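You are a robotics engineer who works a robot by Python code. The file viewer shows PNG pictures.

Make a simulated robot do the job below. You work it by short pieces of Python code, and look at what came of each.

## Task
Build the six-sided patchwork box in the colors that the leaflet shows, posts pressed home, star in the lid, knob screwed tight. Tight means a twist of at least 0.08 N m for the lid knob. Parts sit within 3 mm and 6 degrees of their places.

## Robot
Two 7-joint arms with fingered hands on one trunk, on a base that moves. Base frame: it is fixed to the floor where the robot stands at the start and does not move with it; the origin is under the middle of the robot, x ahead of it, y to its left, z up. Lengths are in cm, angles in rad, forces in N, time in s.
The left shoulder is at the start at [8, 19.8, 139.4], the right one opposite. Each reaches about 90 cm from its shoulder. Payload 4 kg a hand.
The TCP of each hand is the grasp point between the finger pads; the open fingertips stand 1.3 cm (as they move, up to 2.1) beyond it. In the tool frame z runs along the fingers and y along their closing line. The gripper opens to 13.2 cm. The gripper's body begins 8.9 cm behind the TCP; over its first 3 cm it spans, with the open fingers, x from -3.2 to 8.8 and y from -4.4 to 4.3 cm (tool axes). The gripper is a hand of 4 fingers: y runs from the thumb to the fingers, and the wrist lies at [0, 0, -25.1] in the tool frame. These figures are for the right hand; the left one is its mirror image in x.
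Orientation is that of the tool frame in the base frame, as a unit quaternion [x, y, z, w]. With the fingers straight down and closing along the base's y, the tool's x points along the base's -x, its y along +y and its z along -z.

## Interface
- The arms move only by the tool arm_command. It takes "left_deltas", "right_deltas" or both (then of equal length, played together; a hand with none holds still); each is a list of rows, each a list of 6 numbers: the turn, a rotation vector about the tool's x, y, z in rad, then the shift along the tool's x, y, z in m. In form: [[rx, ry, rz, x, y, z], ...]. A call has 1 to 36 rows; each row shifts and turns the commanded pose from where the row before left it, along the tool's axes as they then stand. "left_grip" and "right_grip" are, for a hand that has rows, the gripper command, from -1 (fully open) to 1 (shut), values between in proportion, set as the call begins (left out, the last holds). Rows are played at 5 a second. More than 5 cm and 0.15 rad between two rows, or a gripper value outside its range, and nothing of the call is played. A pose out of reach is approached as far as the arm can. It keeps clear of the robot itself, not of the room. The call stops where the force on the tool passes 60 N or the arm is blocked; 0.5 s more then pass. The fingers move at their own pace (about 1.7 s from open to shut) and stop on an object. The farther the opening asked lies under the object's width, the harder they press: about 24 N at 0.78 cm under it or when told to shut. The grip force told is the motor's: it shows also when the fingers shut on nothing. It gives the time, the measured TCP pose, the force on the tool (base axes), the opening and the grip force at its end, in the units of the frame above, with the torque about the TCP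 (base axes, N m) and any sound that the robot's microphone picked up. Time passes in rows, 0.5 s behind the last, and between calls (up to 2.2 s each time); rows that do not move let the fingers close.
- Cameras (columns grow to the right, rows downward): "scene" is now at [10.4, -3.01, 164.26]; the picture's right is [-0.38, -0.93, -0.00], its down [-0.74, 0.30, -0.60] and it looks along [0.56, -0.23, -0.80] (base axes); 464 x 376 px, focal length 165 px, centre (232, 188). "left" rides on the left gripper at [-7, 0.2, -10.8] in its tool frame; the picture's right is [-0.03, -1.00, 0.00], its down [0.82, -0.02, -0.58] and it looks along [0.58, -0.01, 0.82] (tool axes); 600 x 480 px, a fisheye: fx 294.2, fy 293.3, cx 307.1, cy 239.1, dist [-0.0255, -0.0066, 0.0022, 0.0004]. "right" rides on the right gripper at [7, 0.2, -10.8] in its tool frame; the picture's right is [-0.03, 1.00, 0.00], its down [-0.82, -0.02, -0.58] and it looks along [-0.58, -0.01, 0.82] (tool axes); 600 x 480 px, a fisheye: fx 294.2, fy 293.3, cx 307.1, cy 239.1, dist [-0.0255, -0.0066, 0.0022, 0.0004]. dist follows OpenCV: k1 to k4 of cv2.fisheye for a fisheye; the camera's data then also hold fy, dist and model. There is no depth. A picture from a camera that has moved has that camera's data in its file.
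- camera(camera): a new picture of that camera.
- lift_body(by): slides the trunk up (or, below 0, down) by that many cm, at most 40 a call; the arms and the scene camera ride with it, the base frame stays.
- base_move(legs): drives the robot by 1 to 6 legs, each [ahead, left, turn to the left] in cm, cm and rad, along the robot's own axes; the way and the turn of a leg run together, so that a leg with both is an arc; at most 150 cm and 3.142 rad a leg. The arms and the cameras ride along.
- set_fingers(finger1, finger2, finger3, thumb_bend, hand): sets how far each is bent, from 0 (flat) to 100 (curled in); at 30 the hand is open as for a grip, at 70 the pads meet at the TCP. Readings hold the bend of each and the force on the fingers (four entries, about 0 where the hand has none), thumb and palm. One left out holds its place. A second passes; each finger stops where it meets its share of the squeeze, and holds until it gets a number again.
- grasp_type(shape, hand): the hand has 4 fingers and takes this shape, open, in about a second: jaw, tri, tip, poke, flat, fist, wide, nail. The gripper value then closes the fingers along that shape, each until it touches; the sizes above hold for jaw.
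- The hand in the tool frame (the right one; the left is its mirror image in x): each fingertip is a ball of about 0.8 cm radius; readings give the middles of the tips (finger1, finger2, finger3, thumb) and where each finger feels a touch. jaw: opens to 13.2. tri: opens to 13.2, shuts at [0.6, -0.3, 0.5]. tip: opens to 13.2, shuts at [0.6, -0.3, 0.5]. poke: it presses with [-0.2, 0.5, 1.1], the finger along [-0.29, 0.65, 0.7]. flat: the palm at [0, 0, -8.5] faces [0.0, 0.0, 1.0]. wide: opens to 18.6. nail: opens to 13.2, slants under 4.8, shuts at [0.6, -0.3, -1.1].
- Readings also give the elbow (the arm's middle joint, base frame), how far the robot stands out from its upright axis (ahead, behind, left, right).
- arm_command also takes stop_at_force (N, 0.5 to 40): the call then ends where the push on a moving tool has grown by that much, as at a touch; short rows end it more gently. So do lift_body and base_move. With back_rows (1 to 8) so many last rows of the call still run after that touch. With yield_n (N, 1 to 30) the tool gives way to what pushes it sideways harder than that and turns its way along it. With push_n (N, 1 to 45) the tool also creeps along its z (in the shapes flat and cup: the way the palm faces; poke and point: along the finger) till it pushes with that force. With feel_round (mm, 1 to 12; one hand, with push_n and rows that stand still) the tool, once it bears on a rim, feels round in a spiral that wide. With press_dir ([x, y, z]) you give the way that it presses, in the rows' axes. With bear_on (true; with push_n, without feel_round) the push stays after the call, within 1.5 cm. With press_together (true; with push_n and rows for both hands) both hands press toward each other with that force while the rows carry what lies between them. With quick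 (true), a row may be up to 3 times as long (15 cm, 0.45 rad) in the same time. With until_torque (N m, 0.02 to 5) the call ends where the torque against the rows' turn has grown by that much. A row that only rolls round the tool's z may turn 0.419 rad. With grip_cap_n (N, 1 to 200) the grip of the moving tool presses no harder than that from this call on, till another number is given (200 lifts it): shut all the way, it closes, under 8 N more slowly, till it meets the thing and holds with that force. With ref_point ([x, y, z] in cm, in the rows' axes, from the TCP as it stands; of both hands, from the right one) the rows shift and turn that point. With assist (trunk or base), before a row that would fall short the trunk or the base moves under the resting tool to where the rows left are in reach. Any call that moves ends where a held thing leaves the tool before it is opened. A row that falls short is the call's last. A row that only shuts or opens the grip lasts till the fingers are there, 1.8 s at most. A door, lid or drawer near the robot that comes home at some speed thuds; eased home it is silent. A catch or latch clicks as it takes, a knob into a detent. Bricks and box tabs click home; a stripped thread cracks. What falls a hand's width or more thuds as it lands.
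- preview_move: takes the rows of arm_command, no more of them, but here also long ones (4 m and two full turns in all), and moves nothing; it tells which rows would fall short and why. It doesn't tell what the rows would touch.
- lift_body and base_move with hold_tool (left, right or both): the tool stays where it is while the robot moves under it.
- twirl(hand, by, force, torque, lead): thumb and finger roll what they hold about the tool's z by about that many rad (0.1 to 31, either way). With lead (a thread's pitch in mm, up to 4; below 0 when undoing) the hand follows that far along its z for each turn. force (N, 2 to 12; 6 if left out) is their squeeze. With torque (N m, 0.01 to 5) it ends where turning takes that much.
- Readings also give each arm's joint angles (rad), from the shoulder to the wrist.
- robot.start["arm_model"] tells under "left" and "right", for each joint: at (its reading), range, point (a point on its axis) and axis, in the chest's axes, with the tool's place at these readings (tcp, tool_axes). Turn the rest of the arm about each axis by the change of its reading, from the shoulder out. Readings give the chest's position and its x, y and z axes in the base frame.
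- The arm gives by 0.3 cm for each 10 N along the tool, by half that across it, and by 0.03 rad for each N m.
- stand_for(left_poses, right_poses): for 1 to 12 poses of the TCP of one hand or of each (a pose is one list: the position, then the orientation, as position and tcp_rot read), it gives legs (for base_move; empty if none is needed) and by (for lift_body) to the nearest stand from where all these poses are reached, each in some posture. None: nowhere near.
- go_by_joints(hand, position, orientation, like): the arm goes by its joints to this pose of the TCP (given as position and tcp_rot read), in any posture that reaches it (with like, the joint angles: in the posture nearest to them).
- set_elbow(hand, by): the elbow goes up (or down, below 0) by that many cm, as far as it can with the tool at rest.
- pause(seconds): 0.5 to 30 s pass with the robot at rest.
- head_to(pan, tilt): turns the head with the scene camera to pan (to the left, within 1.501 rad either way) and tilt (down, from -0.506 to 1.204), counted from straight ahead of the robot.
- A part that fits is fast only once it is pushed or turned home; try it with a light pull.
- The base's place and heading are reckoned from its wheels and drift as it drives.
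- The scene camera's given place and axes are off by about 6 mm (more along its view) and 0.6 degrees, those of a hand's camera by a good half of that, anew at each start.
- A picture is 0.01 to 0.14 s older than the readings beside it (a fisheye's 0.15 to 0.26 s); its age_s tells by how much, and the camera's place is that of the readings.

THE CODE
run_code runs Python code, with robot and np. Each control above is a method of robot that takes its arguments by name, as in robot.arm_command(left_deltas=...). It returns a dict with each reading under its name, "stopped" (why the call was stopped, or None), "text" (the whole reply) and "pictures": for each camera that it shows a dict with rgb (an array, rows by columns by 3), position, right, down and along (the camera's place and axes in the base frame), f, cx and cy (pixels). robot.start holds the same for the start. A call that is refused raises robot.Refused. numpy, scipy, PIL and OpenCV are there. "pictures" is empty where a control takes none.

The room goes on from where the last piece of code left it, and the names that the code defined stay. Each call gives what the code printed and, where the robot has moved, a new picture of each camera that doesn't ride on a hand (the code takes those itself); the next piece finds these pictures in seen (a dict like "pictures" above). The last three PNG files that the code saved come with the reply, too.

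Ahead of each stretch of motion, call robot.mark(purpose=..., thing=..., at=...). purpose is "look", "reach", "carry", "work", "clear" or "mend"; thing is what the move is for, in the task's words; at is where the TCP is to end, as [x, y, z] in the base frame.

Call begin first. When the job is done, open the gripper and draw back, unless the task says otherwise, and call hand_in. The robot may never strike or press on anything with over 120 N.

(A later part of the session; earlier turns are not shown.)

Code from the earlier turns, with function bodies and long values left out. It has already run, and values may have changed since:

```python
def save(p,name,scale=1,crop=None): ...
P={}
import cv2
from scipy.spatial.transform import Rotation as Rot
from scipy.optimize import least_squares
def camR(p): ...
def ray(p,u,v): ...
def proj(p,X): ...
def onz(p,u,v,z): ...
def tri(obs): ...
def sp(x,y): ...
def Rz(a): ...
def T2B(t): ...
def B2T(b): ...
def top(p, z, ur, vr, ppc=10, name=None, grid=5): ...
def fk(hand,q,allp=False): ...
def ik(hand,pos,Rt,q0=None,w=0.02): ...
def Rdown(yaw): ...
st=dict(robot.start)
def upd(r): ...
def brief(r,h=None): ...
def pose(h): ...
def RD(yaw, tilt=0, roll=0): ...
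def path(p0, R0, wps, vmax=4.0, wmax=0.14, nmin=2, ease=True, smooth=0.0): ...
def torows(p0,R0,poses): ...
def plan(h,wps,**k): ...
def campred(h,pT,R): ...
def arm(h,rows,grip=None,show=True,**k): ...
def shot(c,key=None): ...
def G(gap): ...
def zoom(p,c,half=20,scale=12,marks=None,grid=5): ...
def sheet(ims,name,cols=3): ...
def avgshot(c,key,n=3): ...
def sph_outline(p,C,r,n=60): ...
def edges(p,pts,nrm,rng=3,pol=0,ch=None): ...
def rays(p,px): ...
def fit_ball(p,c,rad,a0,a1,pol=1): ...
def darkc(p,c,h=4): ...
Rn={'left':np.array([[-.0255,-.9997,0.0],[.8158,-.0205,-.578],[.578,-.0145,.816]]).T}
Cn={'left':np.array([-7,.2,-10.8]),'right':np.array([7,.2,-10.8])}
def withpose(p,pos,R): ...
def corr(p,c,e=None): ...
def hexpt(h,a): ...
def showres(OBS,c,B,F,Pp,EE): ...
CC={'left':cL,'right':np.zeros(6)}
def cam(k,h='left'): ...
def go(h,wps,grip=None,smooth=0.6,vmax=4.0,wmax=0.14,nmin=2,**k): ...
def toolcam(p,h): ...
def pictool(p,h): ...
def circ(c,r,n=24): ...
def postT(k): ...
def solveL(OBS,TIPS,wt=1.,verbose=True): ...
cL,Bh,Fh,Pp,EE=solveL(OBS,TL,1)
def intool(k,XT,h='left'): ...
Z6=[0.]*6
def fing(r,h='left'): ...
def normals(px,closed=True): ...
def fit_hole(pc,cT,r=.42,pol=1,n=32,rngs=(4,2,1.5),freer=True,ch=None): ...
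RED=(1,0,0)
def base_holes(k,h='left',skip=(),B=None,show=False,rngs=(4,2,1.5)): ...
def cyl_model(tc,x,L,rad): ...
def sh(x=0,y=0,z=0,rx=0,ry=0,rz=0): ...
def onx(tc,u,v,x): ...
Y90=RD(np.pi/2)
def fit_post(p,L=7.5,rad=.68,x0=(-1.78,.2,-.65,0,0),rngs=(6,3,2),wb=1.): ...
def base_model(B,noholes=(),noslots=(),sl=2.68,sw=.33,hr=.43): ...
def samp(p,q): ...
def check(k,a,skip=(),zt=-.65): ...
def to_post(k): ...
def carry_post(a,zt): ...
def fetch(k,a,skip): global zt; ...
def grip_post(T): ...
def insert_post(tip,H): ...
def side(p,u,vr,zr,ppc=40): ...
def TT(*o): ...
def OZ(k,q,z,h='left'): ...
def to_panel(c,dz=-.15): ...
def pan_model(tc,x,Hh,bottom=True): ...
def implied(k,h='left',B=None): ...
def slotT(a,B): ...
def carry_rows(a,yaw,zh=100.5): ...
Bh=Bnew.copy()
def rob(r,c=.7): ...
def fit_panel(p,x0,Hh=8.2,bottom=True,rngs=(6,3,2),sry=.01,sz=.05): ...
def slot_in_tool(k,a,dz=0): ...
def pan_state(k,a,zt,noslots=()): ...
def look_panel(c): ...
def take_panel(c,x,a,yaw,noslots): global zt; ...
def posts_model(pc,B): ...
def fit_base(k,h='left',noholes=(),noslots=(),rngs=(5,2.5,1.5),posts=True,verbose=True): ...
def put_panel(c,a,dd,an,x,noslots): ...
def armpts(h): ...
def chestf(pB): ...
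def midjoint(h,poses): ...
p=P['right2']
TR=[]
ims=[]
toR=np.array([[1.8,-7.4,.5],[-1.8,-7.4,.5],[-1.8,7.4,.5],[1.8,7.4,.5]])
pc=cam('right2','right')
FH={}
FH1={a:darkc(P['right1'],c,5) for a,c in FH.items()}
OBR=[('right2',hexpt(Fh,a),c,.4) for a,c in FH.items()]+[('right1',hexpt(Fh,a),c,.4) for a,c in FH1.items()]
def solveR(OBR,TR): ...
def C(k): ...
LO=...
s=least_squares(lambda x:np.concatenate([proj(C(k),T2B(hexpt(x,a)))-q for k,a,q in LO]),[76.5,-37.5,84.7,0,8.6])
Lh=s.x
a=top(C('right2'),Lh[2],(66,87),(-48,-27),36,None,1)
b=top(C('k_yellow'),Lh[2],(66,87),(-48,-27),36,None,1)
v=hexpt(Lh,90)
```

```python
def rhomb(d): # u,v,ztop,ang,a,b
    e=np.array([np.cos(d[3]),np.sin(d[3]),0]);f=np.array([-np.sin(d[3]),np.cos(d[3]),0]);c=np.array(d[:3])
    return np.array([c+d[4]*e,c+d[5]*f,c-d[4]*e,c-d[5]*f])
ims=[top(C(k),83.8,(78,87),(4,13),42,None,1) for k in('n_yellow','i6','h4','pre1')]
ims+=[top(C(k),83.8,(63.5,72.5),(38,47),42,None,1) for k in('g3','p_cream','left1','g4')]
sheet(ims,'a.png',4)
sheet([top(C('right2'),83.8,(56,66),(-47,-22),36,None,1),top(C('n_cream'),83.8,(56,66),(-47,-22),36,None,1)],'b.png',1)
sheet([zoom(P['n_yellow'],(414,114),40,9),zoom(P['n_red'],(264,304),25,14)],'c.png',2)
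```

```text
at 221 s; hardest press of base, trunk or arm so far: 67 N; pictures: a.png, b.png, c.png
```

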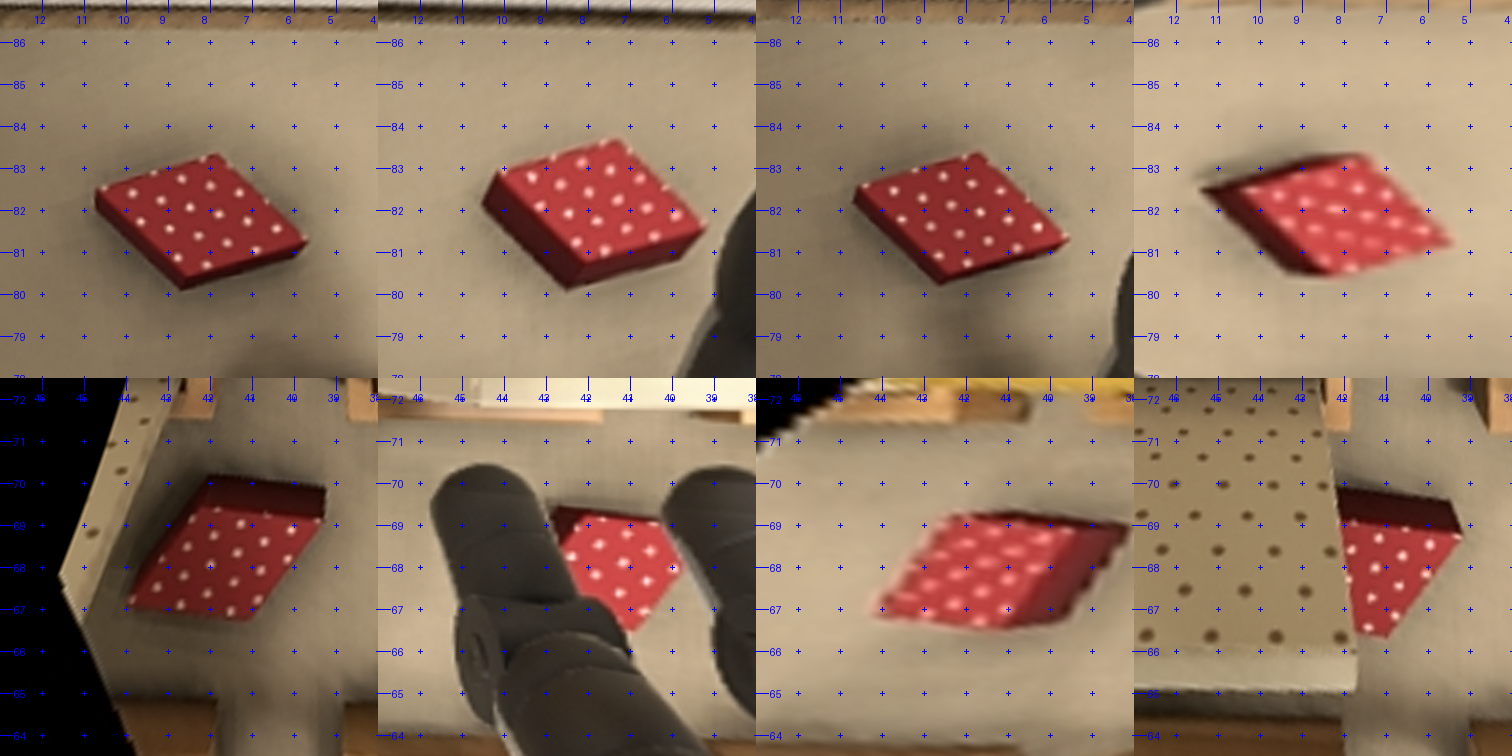

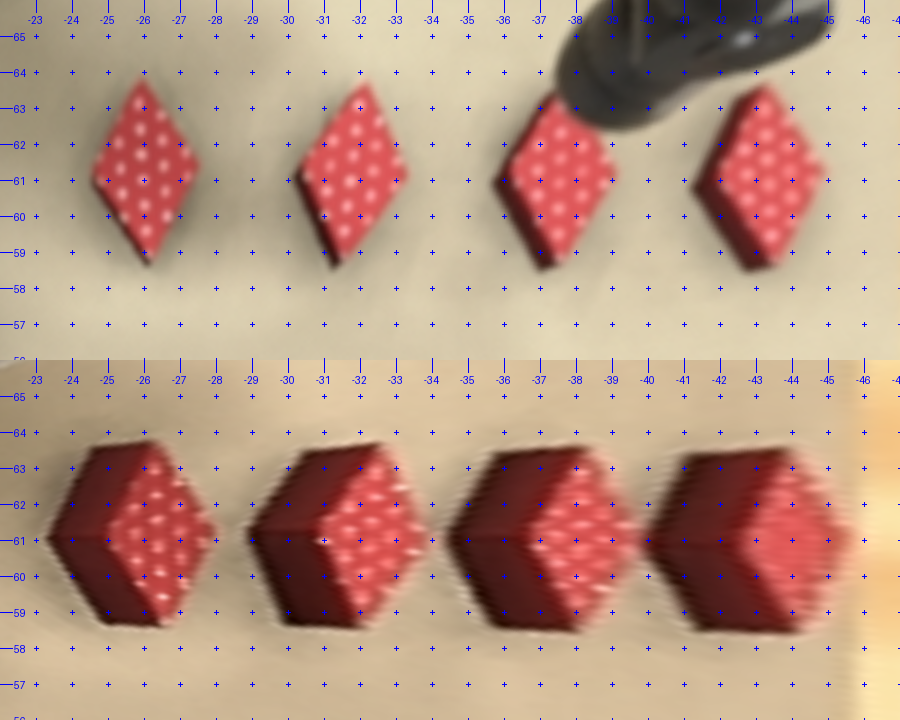

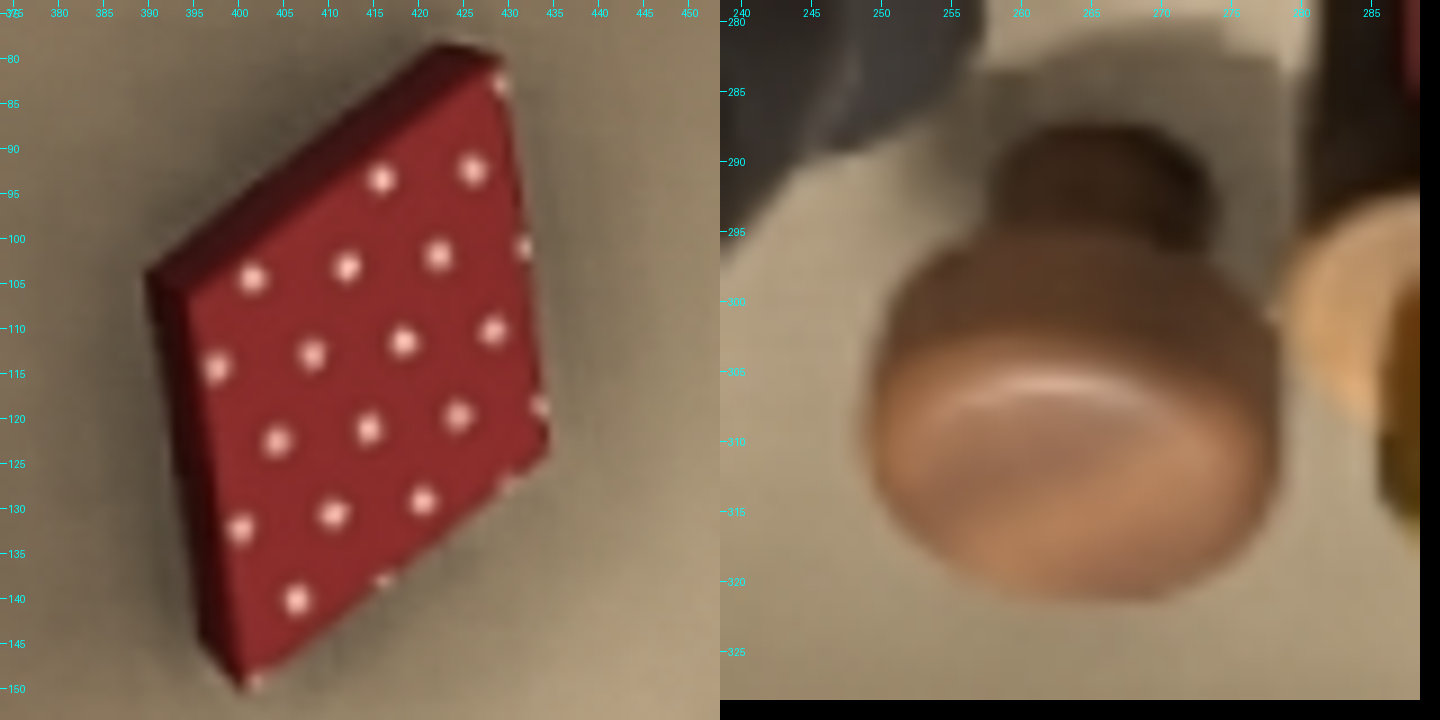

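```python
def both(lrows,rrows,lg=None,rg=None,**k):
    n=max(len(lrows),len(rrows));a=dict(left_deltas=lrows+[Z6]*(n-len(lrows)),right_deltas=rrows+[Z6]*(n-len(rrows)))
    if lg is not None:a['left_grip']=float(lg)
    if rg is not None:a['right_grip']=float(rg)
    r=upd(robot.arm_command(**a,**k));brief(r)
    for kk in r:
        if 'lean' in kk or kk=='heard': print(kk,r[kk])
    return r
def GW(gap): return float(np.clip(1-gap/9.3,-1,1))
Fyaw=np.radians(60)+Fh[3]
robot.mark(purpose='reach',thing='top frame',at=T2B([Fh[0],Fh[1],84]).tolist())
r=upd(robot.grasp_type(shape='wide',hand='right'));fing(r,'right')
p0=B2T(pose('left')[0])
lrows=[Z6,Z6]+plan('left',[([p0[0],p0[1],95.8],Y90),([p0[0]+.5,p0[1]+1.5,96.5],Y90),([70,20,96],RD(np.radians(100))),([67.9,41.65,91],RD(np.radians(114)))],smooth=.4,vmax=3.8)
rrows=plan('right',[([70,-20.5,96],RD(Fyaw*.6)),([Fh[0],Fh[1],91.5],RD(Fyaw)),([Fh[0],Fh[1],88.5],RD(Fyaw))],smooth=.8,vmax=3.,wmax=.1)
print(len(lrows),len(rrows))
r=both(lrows+[Z6]*2,rrows,G(2.7),GW(16.6));fing(r,'right');print(r['left_joint angles'],r['right_joint angles'])
p=avgshot('right','r_f0',3);save(p,'r.png',2)
p=avgshot('left','dl0',2);save(p,'l.png',1.5)
```

```text
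{'finger_gap': 18.52, 'finger_force': 0.0, 'bend': [3.0, 3.0, 3.0, 0.0], 'finger forces': [0.0, 0.0, 0.0, 0.1, 0.0, 0.0], 'fingertips': [[1.76, 10.04, -1.17], [-1.75, 10.04, -1.17], [-1.83, -10.11, -1.15], [1.78, -10.07, -1.39]]}
16 14
t=226.7 stop=None
 left T[67.78 41.69 90.8 ] F[ 0.3  0.1 -1. ] M[-0.01 -0.02 -0.02] gap 2.74 gf 0.0
 right T[ 74.8  -18.95  88.33] F[1.  0.5 0.2] M[-0.04  0.    0.01] gap 16.73 gf 0.0
{'finger_gap': 16.73, 'finger_force': 0.0, 'bend': [15.0, 15.0, 15.0, 4.0], 'finger forces': [0.0, 0.1, 0.0, 0.1, 0.0, 0.0], 'fingertips': [[1.82, 9.01, -0.59], [-1.79, 8.97, -0.6], [-1.78, -8.99, -0.59], [1.78, -9.14, -0.63]]}
[0.426, -0.237, 0.716, 1.367, 2.279, 2.344, -0.866] [0.141, -0.07, 0.675, 1.127, 2.398, 2.149, -0.347]
at 227 s; hardest press of base, trunk or arm so far: 67 N; pictures: scene, r.png, l.png
```

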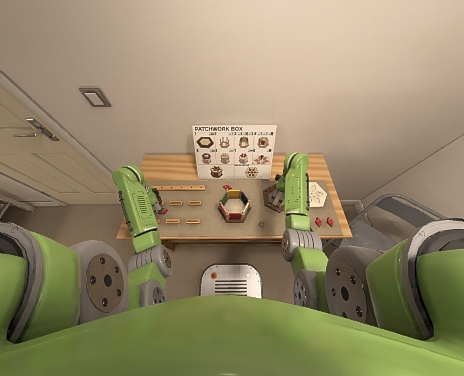

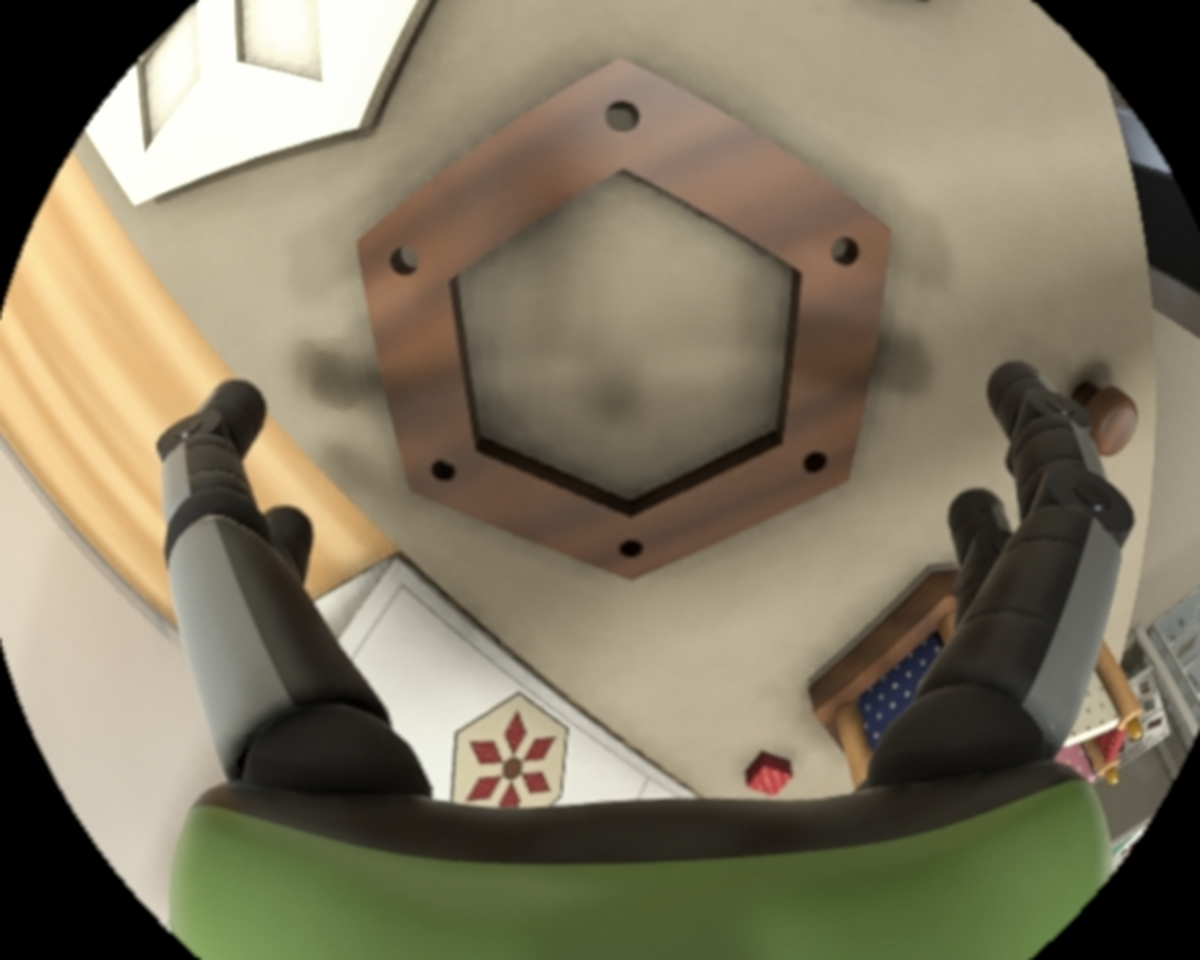

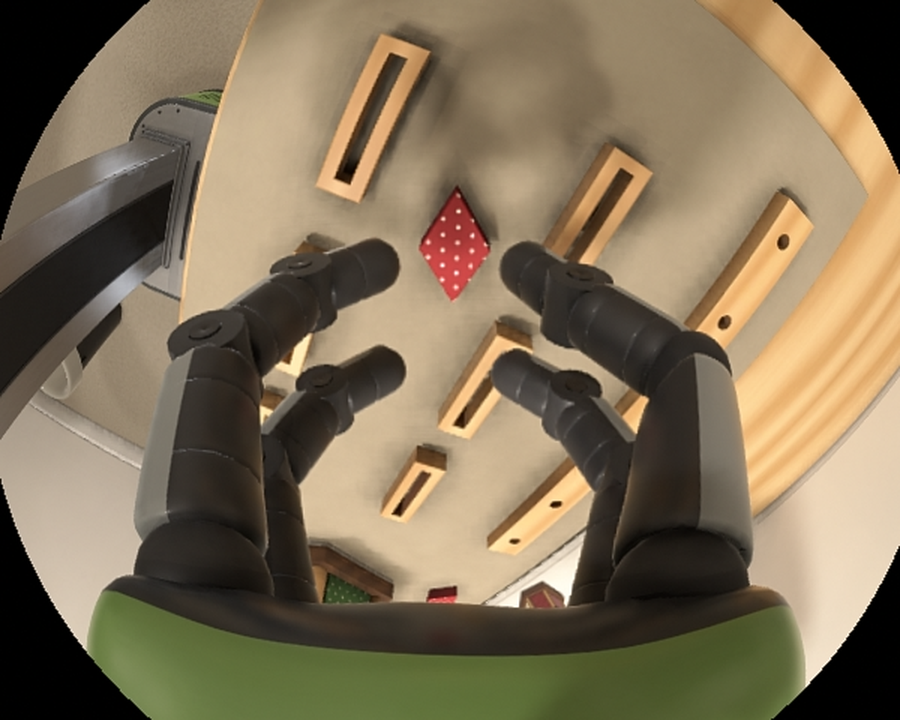

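```python
p=P['r_f0'];pc=C('r_f0');ims=[]
for a in range(0,360,60):
    c,r_,m,e=fit_hole(pc,hexpt(Fh,a),r=.4,ch=RED if a not in(240,300,180) else (1,-1.2,0),rngs=(5,2.5,1.5));q=proj(pc,T2B(c));print(a,c-hexpt(Fh,a),round(r_,2),round(m,3));ims.append(zoom(p,q,14,9,e))
    OBR.append(('r_f0',hexpt(Fh,a),q,.4))
sheet(ims,'a.png',6)
for q,c,rad,a in [([1.8,-9.1,-.62],(116,206),15,(-140,30)),([-1.8,9.0,-.6],(488,258),14,(170,320)),([1.8,9.0,-.6],(509,196),15,(160,300))]:
    x,e,m=fit_ball(p,c,rad,*a);print(x,round(m,2));TR.append((np.array(q),x))
solveR(OBR,TR)
def hex_in_tool(k,h6,hand,a0):
    c=intool(k,h6[:3],hand);e=intool(k,hexpt(h6,a0),hand)-c;dn=intool(k,np.array(h6[:3])-[0,0,1],hand)-c
    return c,np.arctan2(e[1],e[0]),dn
print(hex_in_tool('r_f0',Fh,'right',240))
# frame outline and table height
top(C('r_f0'),Fh[2],(65,85),(-29,-9),40,'b.png',1)
```

```text
0 [-0.117 -0.31   0.   ] 0.39 0.006
60 [-0.11  -0.289  0.   ] 0.39 0.003
120 [-0.12  -0.279  0.   ] 0.39 0.006
180 [-0.013 -0.32   0.   ] 0.37 0.012
240 [ 0.023 -0.229  0.   ] 0.37 0.011
300 [-0.2   -0.286  0.   ] 0.37 0.007
[117.305 205.807   0.052] 0.09
[487.897 259.306   0.053] 0.12
[507.703 196.274   0.054] 0.05
[ 0.007 -0.001  0.003 -0.338  0.177  0.071] [0.003 0.003 0.002 0.063 0.043 0.038] [-0.177 -0.342 -0.044] rms 1.0 [-0.4 -0.3 -0.8 -1.  -0.3 -1.   0.1  0.4 -0.6  0.4 -1.  -1.2 -0.3  0.4]
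r_f0 [-0.001  0.    -0.     0.141  0.24   0.12 ]
right1 [ 0.001 -0.002  0.002  0.147  0.179  0.047]
right2 [ 0.001 -0.002  0.001  0.153  0.166  0.044]
(array([0.01 , 0.015, 4.618]), np.float64(-0.0003273902841800537), array([0.001, 0.002, 1.   ]))
at 227 s; hardest press of base, trunk or arm so far: 67 N; pictures: a.png, b.png
```

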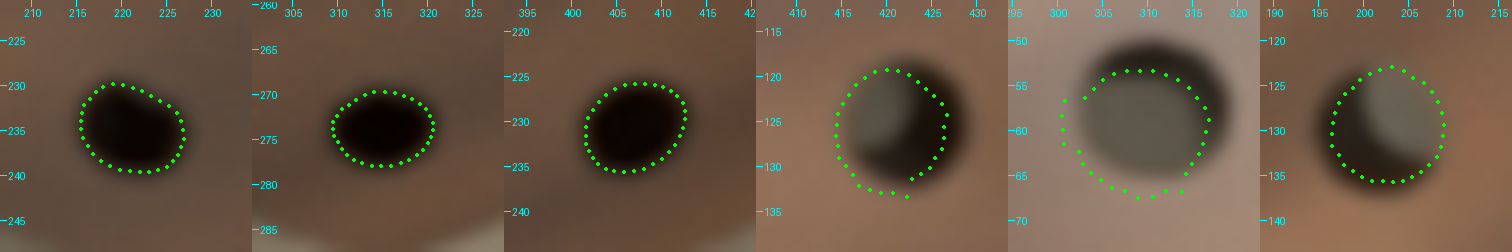

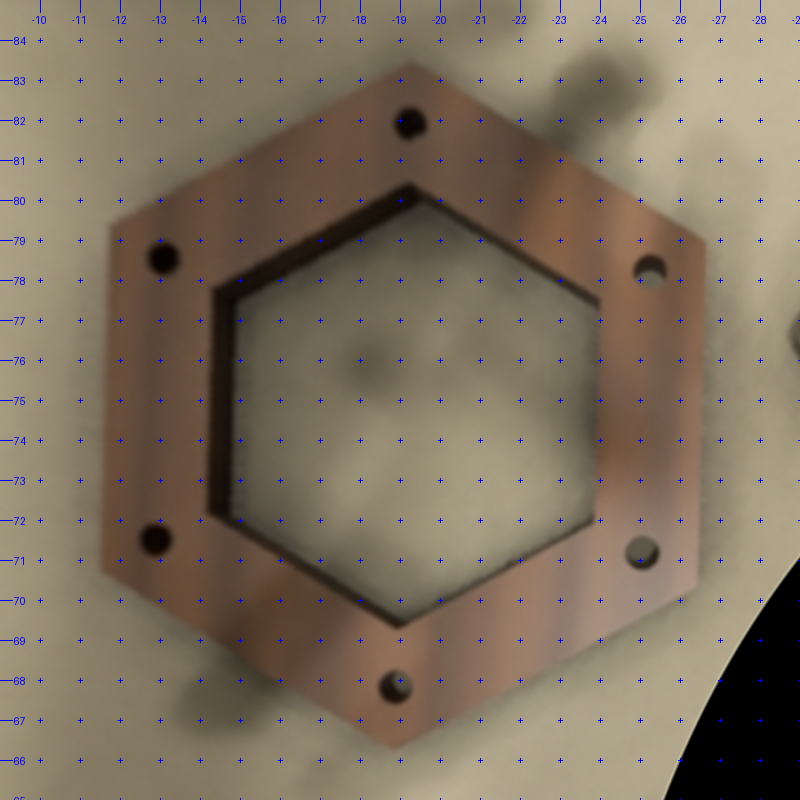

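```python
OBR=[o for o in OBR if o[0]!='r_f0'];pc=C('r_f0');ims=[]
for a in range(0,360,60):
    c,r_,m,e=fit_hole(pc,hexpt(Fh,a),r=.41,ch=RED,rngs=(2.5,1.5,1.2));q=proj(pc,T2B(c));print(a,c-hexpt(Fh,a),round(r_,2),round(m,3));ims.append(zoom(p,q,14,9,e))
    OBR.append(('r_f0',hexpt(Fh,a),q,.4))
sheet(ims,'a.png',6);solveR(OBR,TR)
c,an,dn=hex_in_tool('r_f0',Fh,'right',240);print(c,an,dn)
```

```text
0 [ 0.039 -0.016  0.   ] 0.4 0.004
60 [-0.002  0.028  0.   ] 0.4 0.002
120 [-0.055  0.039  0.   ] 0.4 0.003
180 [-0.091 -0.011  0.   ] 0.41 0.002
240 [-0.066 -0.038  0.   ] 0.41 0.003
300 [-0.01  -0.056  0.   ] 0.41 0.003
[ 0.004  0.002  0.004 -0.408  0.129  0.097] [0.003 0.003 0.002 0.063 0.043 0.038] [-0.15  -0.412  0.005] rms 0.33 [-0.5 -0.2 -0.9 -0.8 -0.1 -1.1  0.5  0.5 -0.9  0.6 -0.8 -1.2 -0.   0.5]
r_f0 [ 0.    -0.    -0.     0.187  0.228  0.013]
right1 [ 0.001 -0.001  0.001  0.115  0.164  0.014]
right2 [ 0.001 -0.001  0.001  0.12   0.151  0.012]
[0.058 0.035 4.52 ] -0.00017197773838255703 [0.002 0.001 1.   ]
at 227 s; hardest press of base, trunk or arm so far: 67 N; pictures: a.png
```

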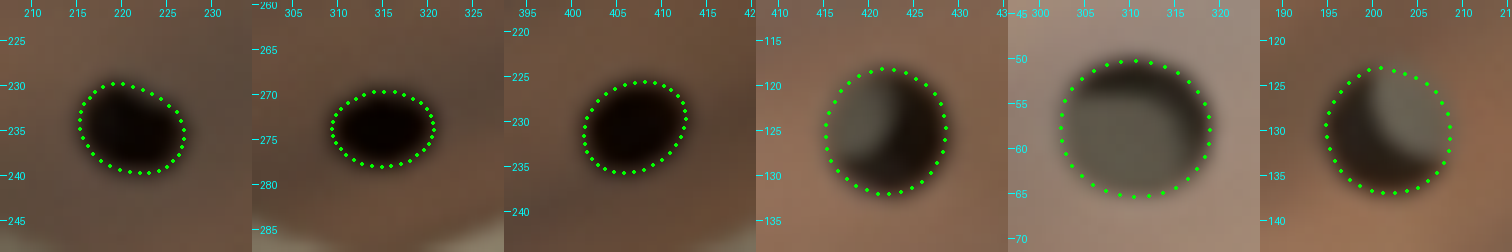

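```python
rows=[sh(.05,.03,.8),sh(z=1.2),sh(z=1.2),sh(z=.8),sh(z=.5),sh(z=.22),Z6]
r=arm('right',rows,GW(16.0),stop_at_force=6);fing(r,'right')
assert not r['stopped']
r=arm('right',[Z6]*7,1,grip_cap_n=12);fing(r,'right')
p=avgshot('right','r_f1',2);save(p,'r.png',2)
```

```text
t=229.2 stop=None
 right T[ 74.85 -19.23  83.68] F[-0.1 -0.6 -0.3] M[-0.02 -0.01  0.  ] gap 16.08 gf 0.1
{"right joints allow a turn about the tool's z of": [3.316, -2.793], 'hardest press of base, trunk or arm so far': '67 N', 'stops so far': 2}
{'finger_gap': 16.08, 'finger_force': 0.1, 'bend': [17.0, 17.0, 17.0, 10.0], 'finger forces': [0.1, 0.1, 0.1, 0.0, 0.0, 0.0], 'fingertips': [[1.79, 8.86, -0.39], [-1.82, 8.76, -0.35], [-1.72, -8.73, -0.46], [1.82, -8.81, -0.34]]}
t=231.6 stop=None
 right T[ 74.75 -19.16  83.93] F[-0.7  0.6  2.7] M[0.01 0.05 0.02] gap 14.56 gf 12.0
{'left_mean force': [0.15, -0.01, 0.11], 'right_mean force': [-0.24, -0.19, 2.36], 'right_touch': [[1.85, 7.51, -0.07], [-1.84, 7.43, -0.12], [-1.77, -7.56, -0.12], [1.8, -7.5, -0.09]], "right joints allow a turn about the tool's z of": [3.316, -2.793], 'hardest press of base, trunk or arm so far': '67 N', 'stops so far': 2}
{'finger_gap': 14.56, 'finger_force': 12.0, 'bend': [25.0, 25.0, 24.0, 21.0], 'finger forces': [11.0, 10.9, 10.7, 0.0, 10.8, 0.0], 'fingertips': [[1.8, 8.02, 0.17], [-1.72, 8.06, 0.23], [-1.74, -8.11, 0.03], [1.89, -7.95, 0.12]], 'touch': [[1.85, 7.51, -0.07], [-1.84, 7.43, -0.12], [-1.77, -7.56, -0.12], [1.8, -7.5, -0.09]]}
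at 232 s; hardest press of base, trunk or arm so far: 67 N; pictures: scene, r.png
```

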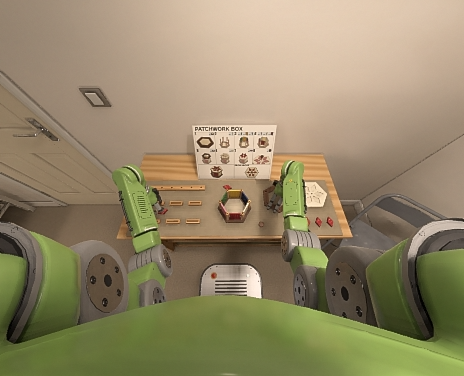

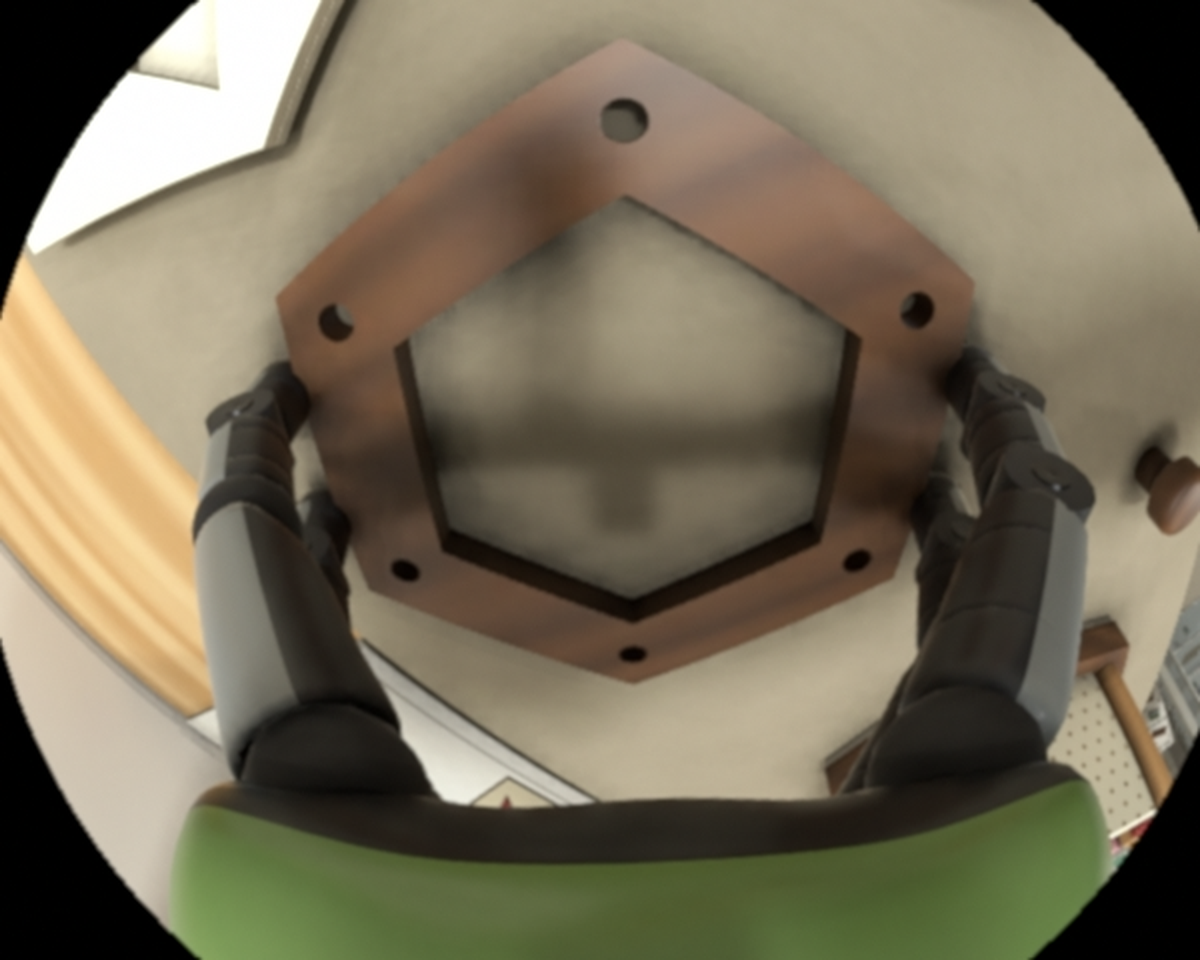

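```python
robot.mark(purpose='carry',thing='top frame',at=T2B([Bh[0],Bh[1],93.3]).tolist())
r=arm('right',[sh(z=-.4),sh(z=-.7),sh(z=-1.)]);fing(r,'right')
assert min(r['right_finger forces'][:3])>5
p0,R0=pose('right');p0=B2T(p0);Ry=RD(np.radians(30)+Bh[3])
rows=plan('right',[([p0[0],p0[1],92],R0),([p0[0]-1,p0[1]+4,96.3],RD(np.radians(50))),([Bh[0],Bh[1],96.6],Ry),([Bh[0],Bh[1],95.2],Ry)],smooth=.6,vmax=3.,wmax=.1)
assert 'every row' in robot.preview_move(right_deltas=rows)['text']
r=arm('right',rows+[Z6]*3);fing(r,'right')
p=avgshot('right','r_f2',3);save(p,'r.png',2)
```

```text
t=232.7 stop=None
 right T[ 74.81 -19.17  85.7 ] F[ 1.   0.7 -0.8] M[ 0.01  0.03 -0.03] gap 14.55 gf 11.8
{'right_touch': [[1.83, 7.4, -0.07], [-1.78, 7.41, -0.05], [-1.82, -7.57, -0.17], [1.81, -7.53, -0.14]], "right joints allow a turn about the tool's z of": [3.316, -2.793], 'hardest press of base, trunk or arm so far': '67 N', 'stops so far': 2}
{'finger_gap': 14.55, 'finger_force': 11.8, 'bend': [25.0, 25.0, 24.0, 21.0], 'finger forces': [11.0, 10.9, 10.9, 0.0, 10.9, 0.1], 'fingertips': [[1.8, 8.02, 0.17], [-1.72, 8.06, 0.23], [-1.74, -8.11, 0.03], [1.82, -7.97, 0.17]], 'touch': [[1.83, 7.4, -0.07], [-1.78, 7.41, -0.05], [-1.82, -7.57, -0.17], [1.81, -7.53, -0.14]]}
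t=236.2 stop=None
 right T[68.82  4.52 95.14] F[-0.4  0.1 -0.8] M[-0.02  0.    0.01] gap 14.56 gf 11.8
{'left_mean force': [0.09, -0.06, -0.01], 'right_mean force': [0.01, 0.06, -0.74], 'right_touch': [[1.8, 7.41, -0.04], [-1.73, 7.38, -0.01], [-1.86, -7.48, -0.05], [1.8, -7.46, 0.06]], "right joints allow a turn about the tool's z of": [2.793, -3.84], 'hardest press of base, trunk or arm so far': '67 N', 'stops so far': 2}
{'finger_gap': 14.56, 'finger_force': 11.8, 'bend': [25.0, 25.0, 24.0, 20.0], 'finger forces': [10.8, 10.8, 12.1, 0.0, 9.6, 0.0], 'fingertips': [[1.8, 8.02, 0.17], [-1.72, 8.06, 0.23], [-1.87, -7.99, 0.23], [1.84, -8.05, 0.1]], 'touch': [[1.8, 7.41, -0.04], [-1.73, 7.38, -0.01], [-1.86, -7.48, -0.05], [1.8, -7.46, 0.06]]}
at 236 s; hardest press of base, trunk or arm so far: 67 N; pictures: scene, r.png
```

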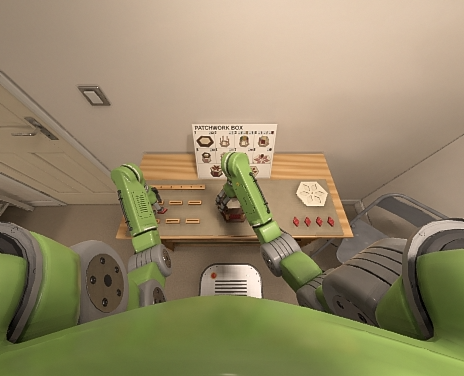

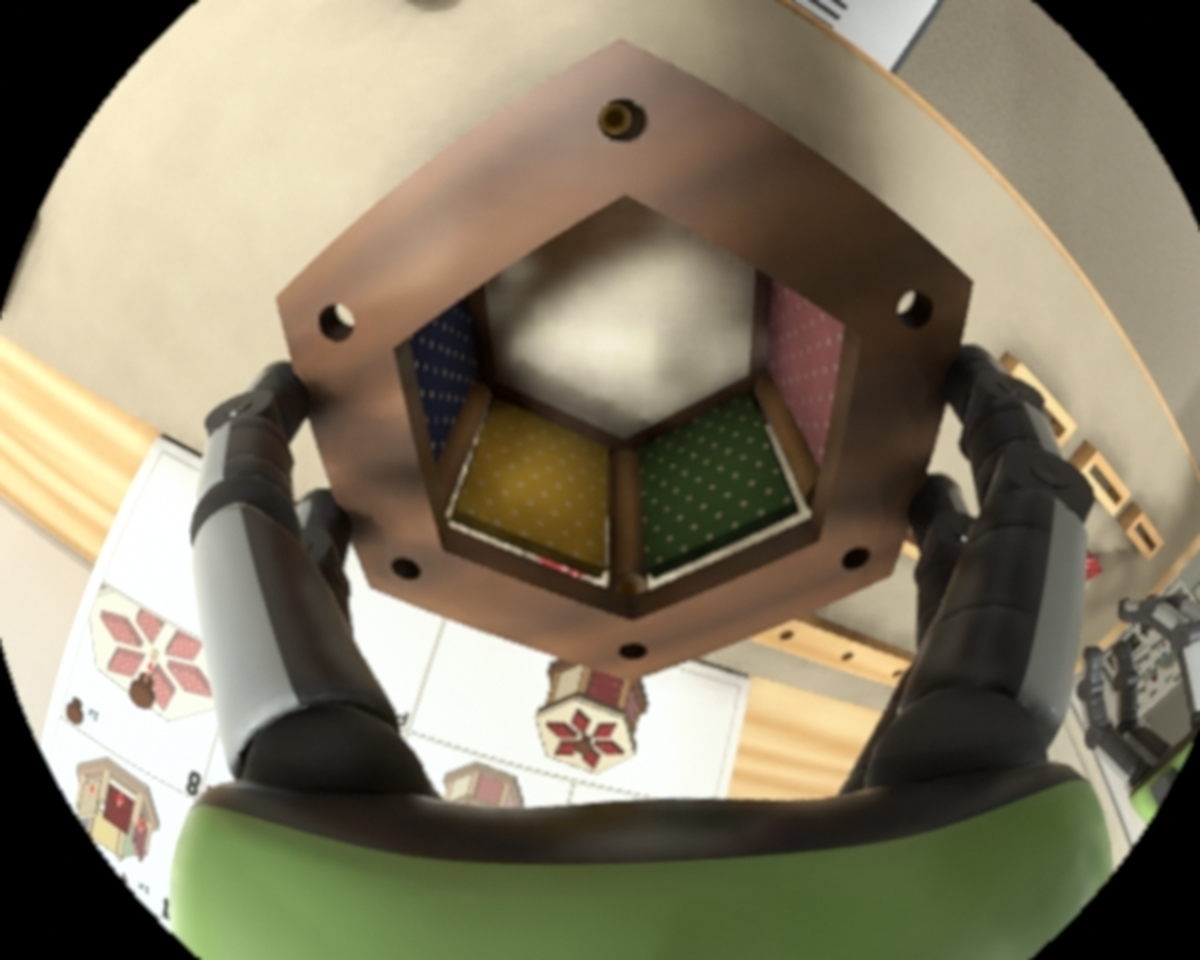

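```python
def fit_ring(p,x0,hand='right',rngs=(4,2,1.5),skip=()):
    tc=toolcam(p,hand);an=np.linspace(0,2*np.pi,20,endpoint=False);pts=[];nr=[]
    for a in np.radians(np.arange(0,360,60)):
        for t in an: n=np.array([np.cos(t),np.sin(t),0]);pts.append(Bh[4]*np.array([np.cos(a),np.sin(a),0])+.405*n);nr.append(n)
    pts=np.array(pts);nr=np.array(nr)
    def mod(x):
        R=Rot.from_rotvec(x[3:]).as_matrix();X=pts@R.T+x[:3];px=proj(tc,X);n=proj(tc,X+.01*nr@R.T)-px;return px,n/np.linalg.norm(n,axis=1)[:,None]
    x=np.array(x0,float)
    for rng in rngs:
        px,n=mod(x);e,w=edges(p,px,n,rng,1,RED);ok=w>2
        s=least_squares(lambda x:rob(((mod(x)[0]-e)*n).sum(1)[ok],.5),x);x=s.x
    return x,np.median(np.abs(s.fun)),mod(x)[0]
for k in('r_f1','r_f2'):
    x,m,px=fit_ring(P[k],[0,0,-.05,0,0,0]);print(k,x.round(3),round(m,2))
xf=x;p=P['r_f2'];pc=C('r_f2');q=dict(p);q['rgb']=np.clip((p['rgb']/255)**.6*300,0,255)
print(B2T(pictool(p,'right')[0]),hex_in_tool('r_f2',np.r_[Bh[:2],Bh[2]+7.45,Bh[3:]],'right',210))
m1=np.vstack([px[:20],proj(pc,circ(hexpt(Bh,210)+[0,0,8.0],.3))])
m2=np.vstack([proj(pc,circ(hexpt(Bh,30)+[0,0,z],.69,12)) for z in(0,7.45)])
sheet([zoom(q,(311,59),20,16,m1),zoom(q,(313,258),50,7,m2)],'a.png',2)
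```

```text
r_f1 [-0.066 -0.009 -0.061 -0.004 -0.001  0.   ] 0.2
r_f2 [-0.074 -0.028 -0.008 -0.005  0.01  -0.002] 0.15
[68.955  4.555 95.063] (array([ 0.069, -0.048,  2.707]), np.float64(-0.003504376921548168), array([-0.004,  0.   ,  1.   ]))
at 236 s; hardest press of base, trunk or arm so far: 67 N; pictures: a.png
```

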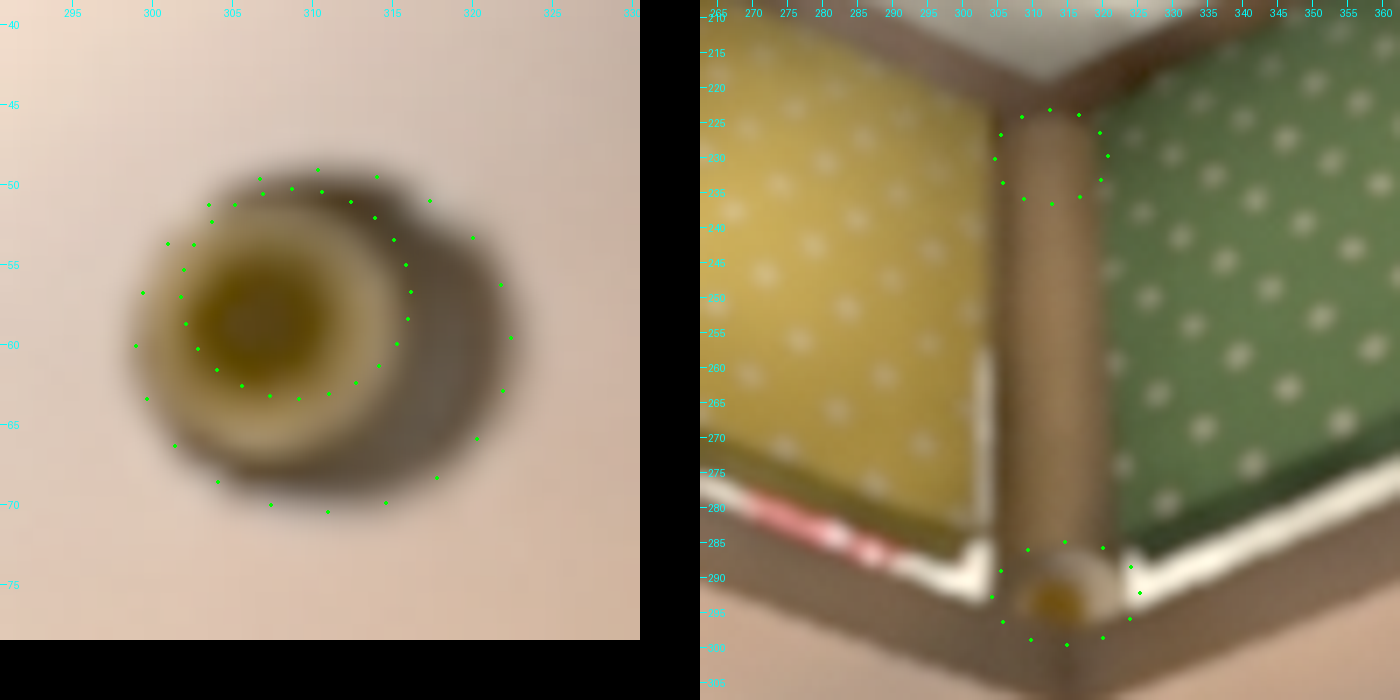

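```python
robot.mark(purpose='work',thing='top frame',at=T2B([Bh[0],Bh[1],93.4]).tolist())
z0=st['right_position'][2]
rows=[sh(.06,-.1,.15,rx=.004,ry=-.011),sh(z=.25)]+[sh(z=.22)]*10
r=arm('right',rows,stop_at_force=8);fing(r,'right');print('travel',z0-r['right_position'][2],r.get('heard'))
p=avgshot('right','r_f3',2);save(p,'r.png',2);print(fit_ring(p,xf)[:2])
```

```text
t=239.1 stop=stopped in row 12 (right hand): the force on the tool changed by as much as was asked; the commanded pose now lies on the row's line, as far along as the tool got
 right T[69.14  4.58 93.49] F[-0.5 -0.6  1.9] M[ 0.08 -0.02  0.01] gap 14.57 gf 11.5
{'right_touch': [[1.75, 7.45, -0.13], [-1.78, 7.43, 0.06], [-1.82, -7.55, -0.02], [1.79, -7.53, -0.14]], "right joints allow a turn about the tool's z of": [2.618, -3.84], 'heard': 'pop, pop, pop, pop, pop, pop', 'hardest press of base, trunk or arm so far': '67 N', 'stops so far': 2, 'stopped in row 12 (right hand)': "the force on the tool changed by as much as was asked; the commanded pose now lies on the row's line, as far along as the tool got"}
{'finger_gap': 14.57, 'finger_force': 11.5, 'bend': [25.0, 25.0, 24.0, 20.0], 'finger forces': [10.7, 10.9, 12.2, 0.1, 9.2, 0.1], 'fingertips': [[1.8, 8.02, 0.17], [-1.72, 8.06, 0.23], [-1.87, -7.99, 0.23], [1.84, -8.05, 0.1]], 'touch': [[1.75, 7.45, -0.13], [-1.78, 7.43, 0.06], [-1.82, -7.55, -0.02], [1.79, -7.53, -0.14]]}
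travel 1.6500000000000057 pop, pop, pop, pop, pop, pop
(array([-0.066, -0.012, -0.01 , -0.003,  0.007, -0.001]), np.float64(0.16582599700043685))
at 239 s; hardest press of base, trunk or arm so far: 67 N; pictures: scene, r.png
```

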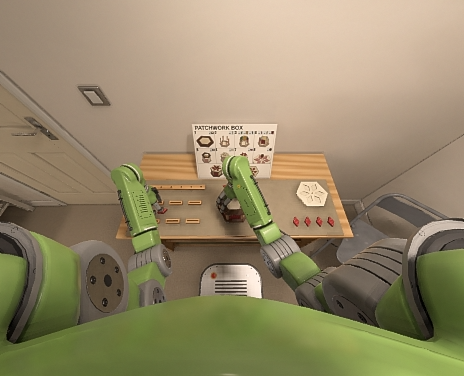

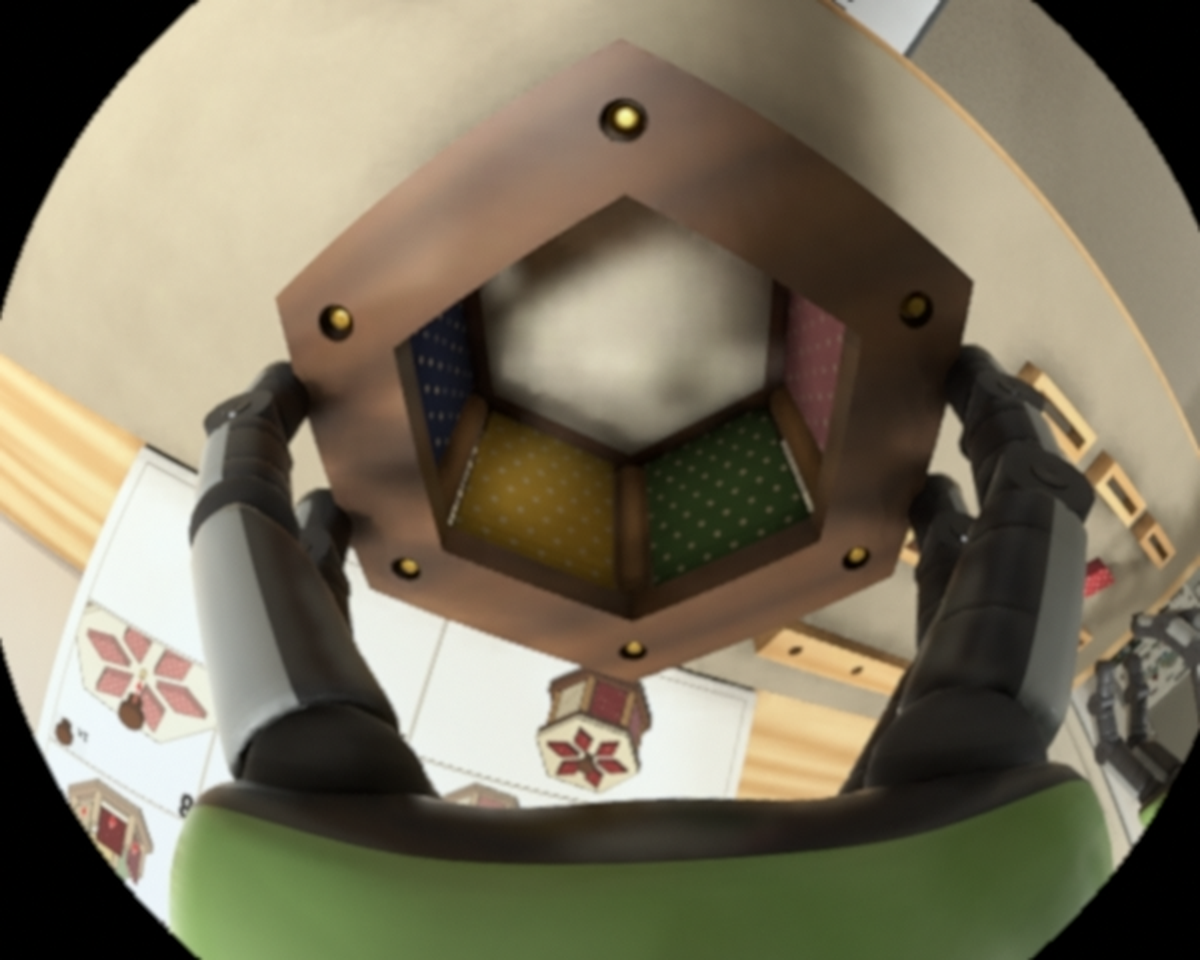

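```python
z0=st['right_position'][2]
r=arm('right',[sh(z=-.14)]*2+[Z6]*3,show=False);print(r['right_contact_force'],r.get('right_mean force'),r['right_position'][2]-z0,r.get('heard'))
p=avgshot('right','r_f4',2);xf,m,_=fit_ring(p,xf);t,R=pictool(p,'right');print(xf,B2T(t+R@xf[:3]),Rot.from_matrix(RD(np.radians(30)).T@R).as_rotvec())
```

```text
[0.2, 0.0, -1.9] [0.19, 0.0, -0.74] 0.14000000000000057 None
[-0.071 -0.02   0.003 -0.002  0.011 -0.001] [69.028  4.421 93.62 ] [ 0.002 -0.006  0.004]
at 240 s; hardest press of base, trunk or arm so far: 67 N; pictures: scene
```

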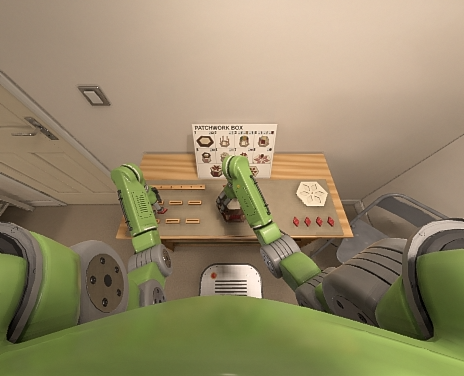

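```python
def gam(p,g=.6): q=dict(p);q['rgb']=np.clip((np.asarray(p['rgb'],float)/255)**g*300,0,255);return q
ims=[]
for k in('r_f3','r_f4'):
    q=gam(P[k]);ims+=[zoom(q,c,16,10) for c in[(311,59),(168,160),(457,154),(203,284),(316,325)]]
sheet(ims,'a.png',5)
a=P['r_f3']['rgb'].mean(-1).astype(np.float32);b=P['r_f4']['rgb'].mean(-1).astype(np.float32)
for n,(x0,y0,x1,y1) in dict(yellow=(240,215,300,265),green=(330,215,390,260),leaflet=(30,290,100,380),pic=(265,350,330,395),frame=(290,40,335,110)).items():
    w=np.eye(2,3,dtype=np.float32)
    try:
        cc,w=cv2.findTransformECC(a[y0:y1,x0:x1],b[y0:y1,x0:x1],w,cv2.MOTION_TRANSLATION);print(n,w[:,2],round(cc,3))
    except Exception as e: print(n,'fail')
```

```text
yellow [ 0.412 -0.248] 0.963
green [-1.967 -0.232] 0.969
leaflet [ 0.964 -1.362] 0.97
pic [-0.664 -1.039] 0.998
frame [-1.275 -0.469] 0.91
at 240 s; hardest press of base, trunk or arm so far: 67 N; pictures: a.png
```

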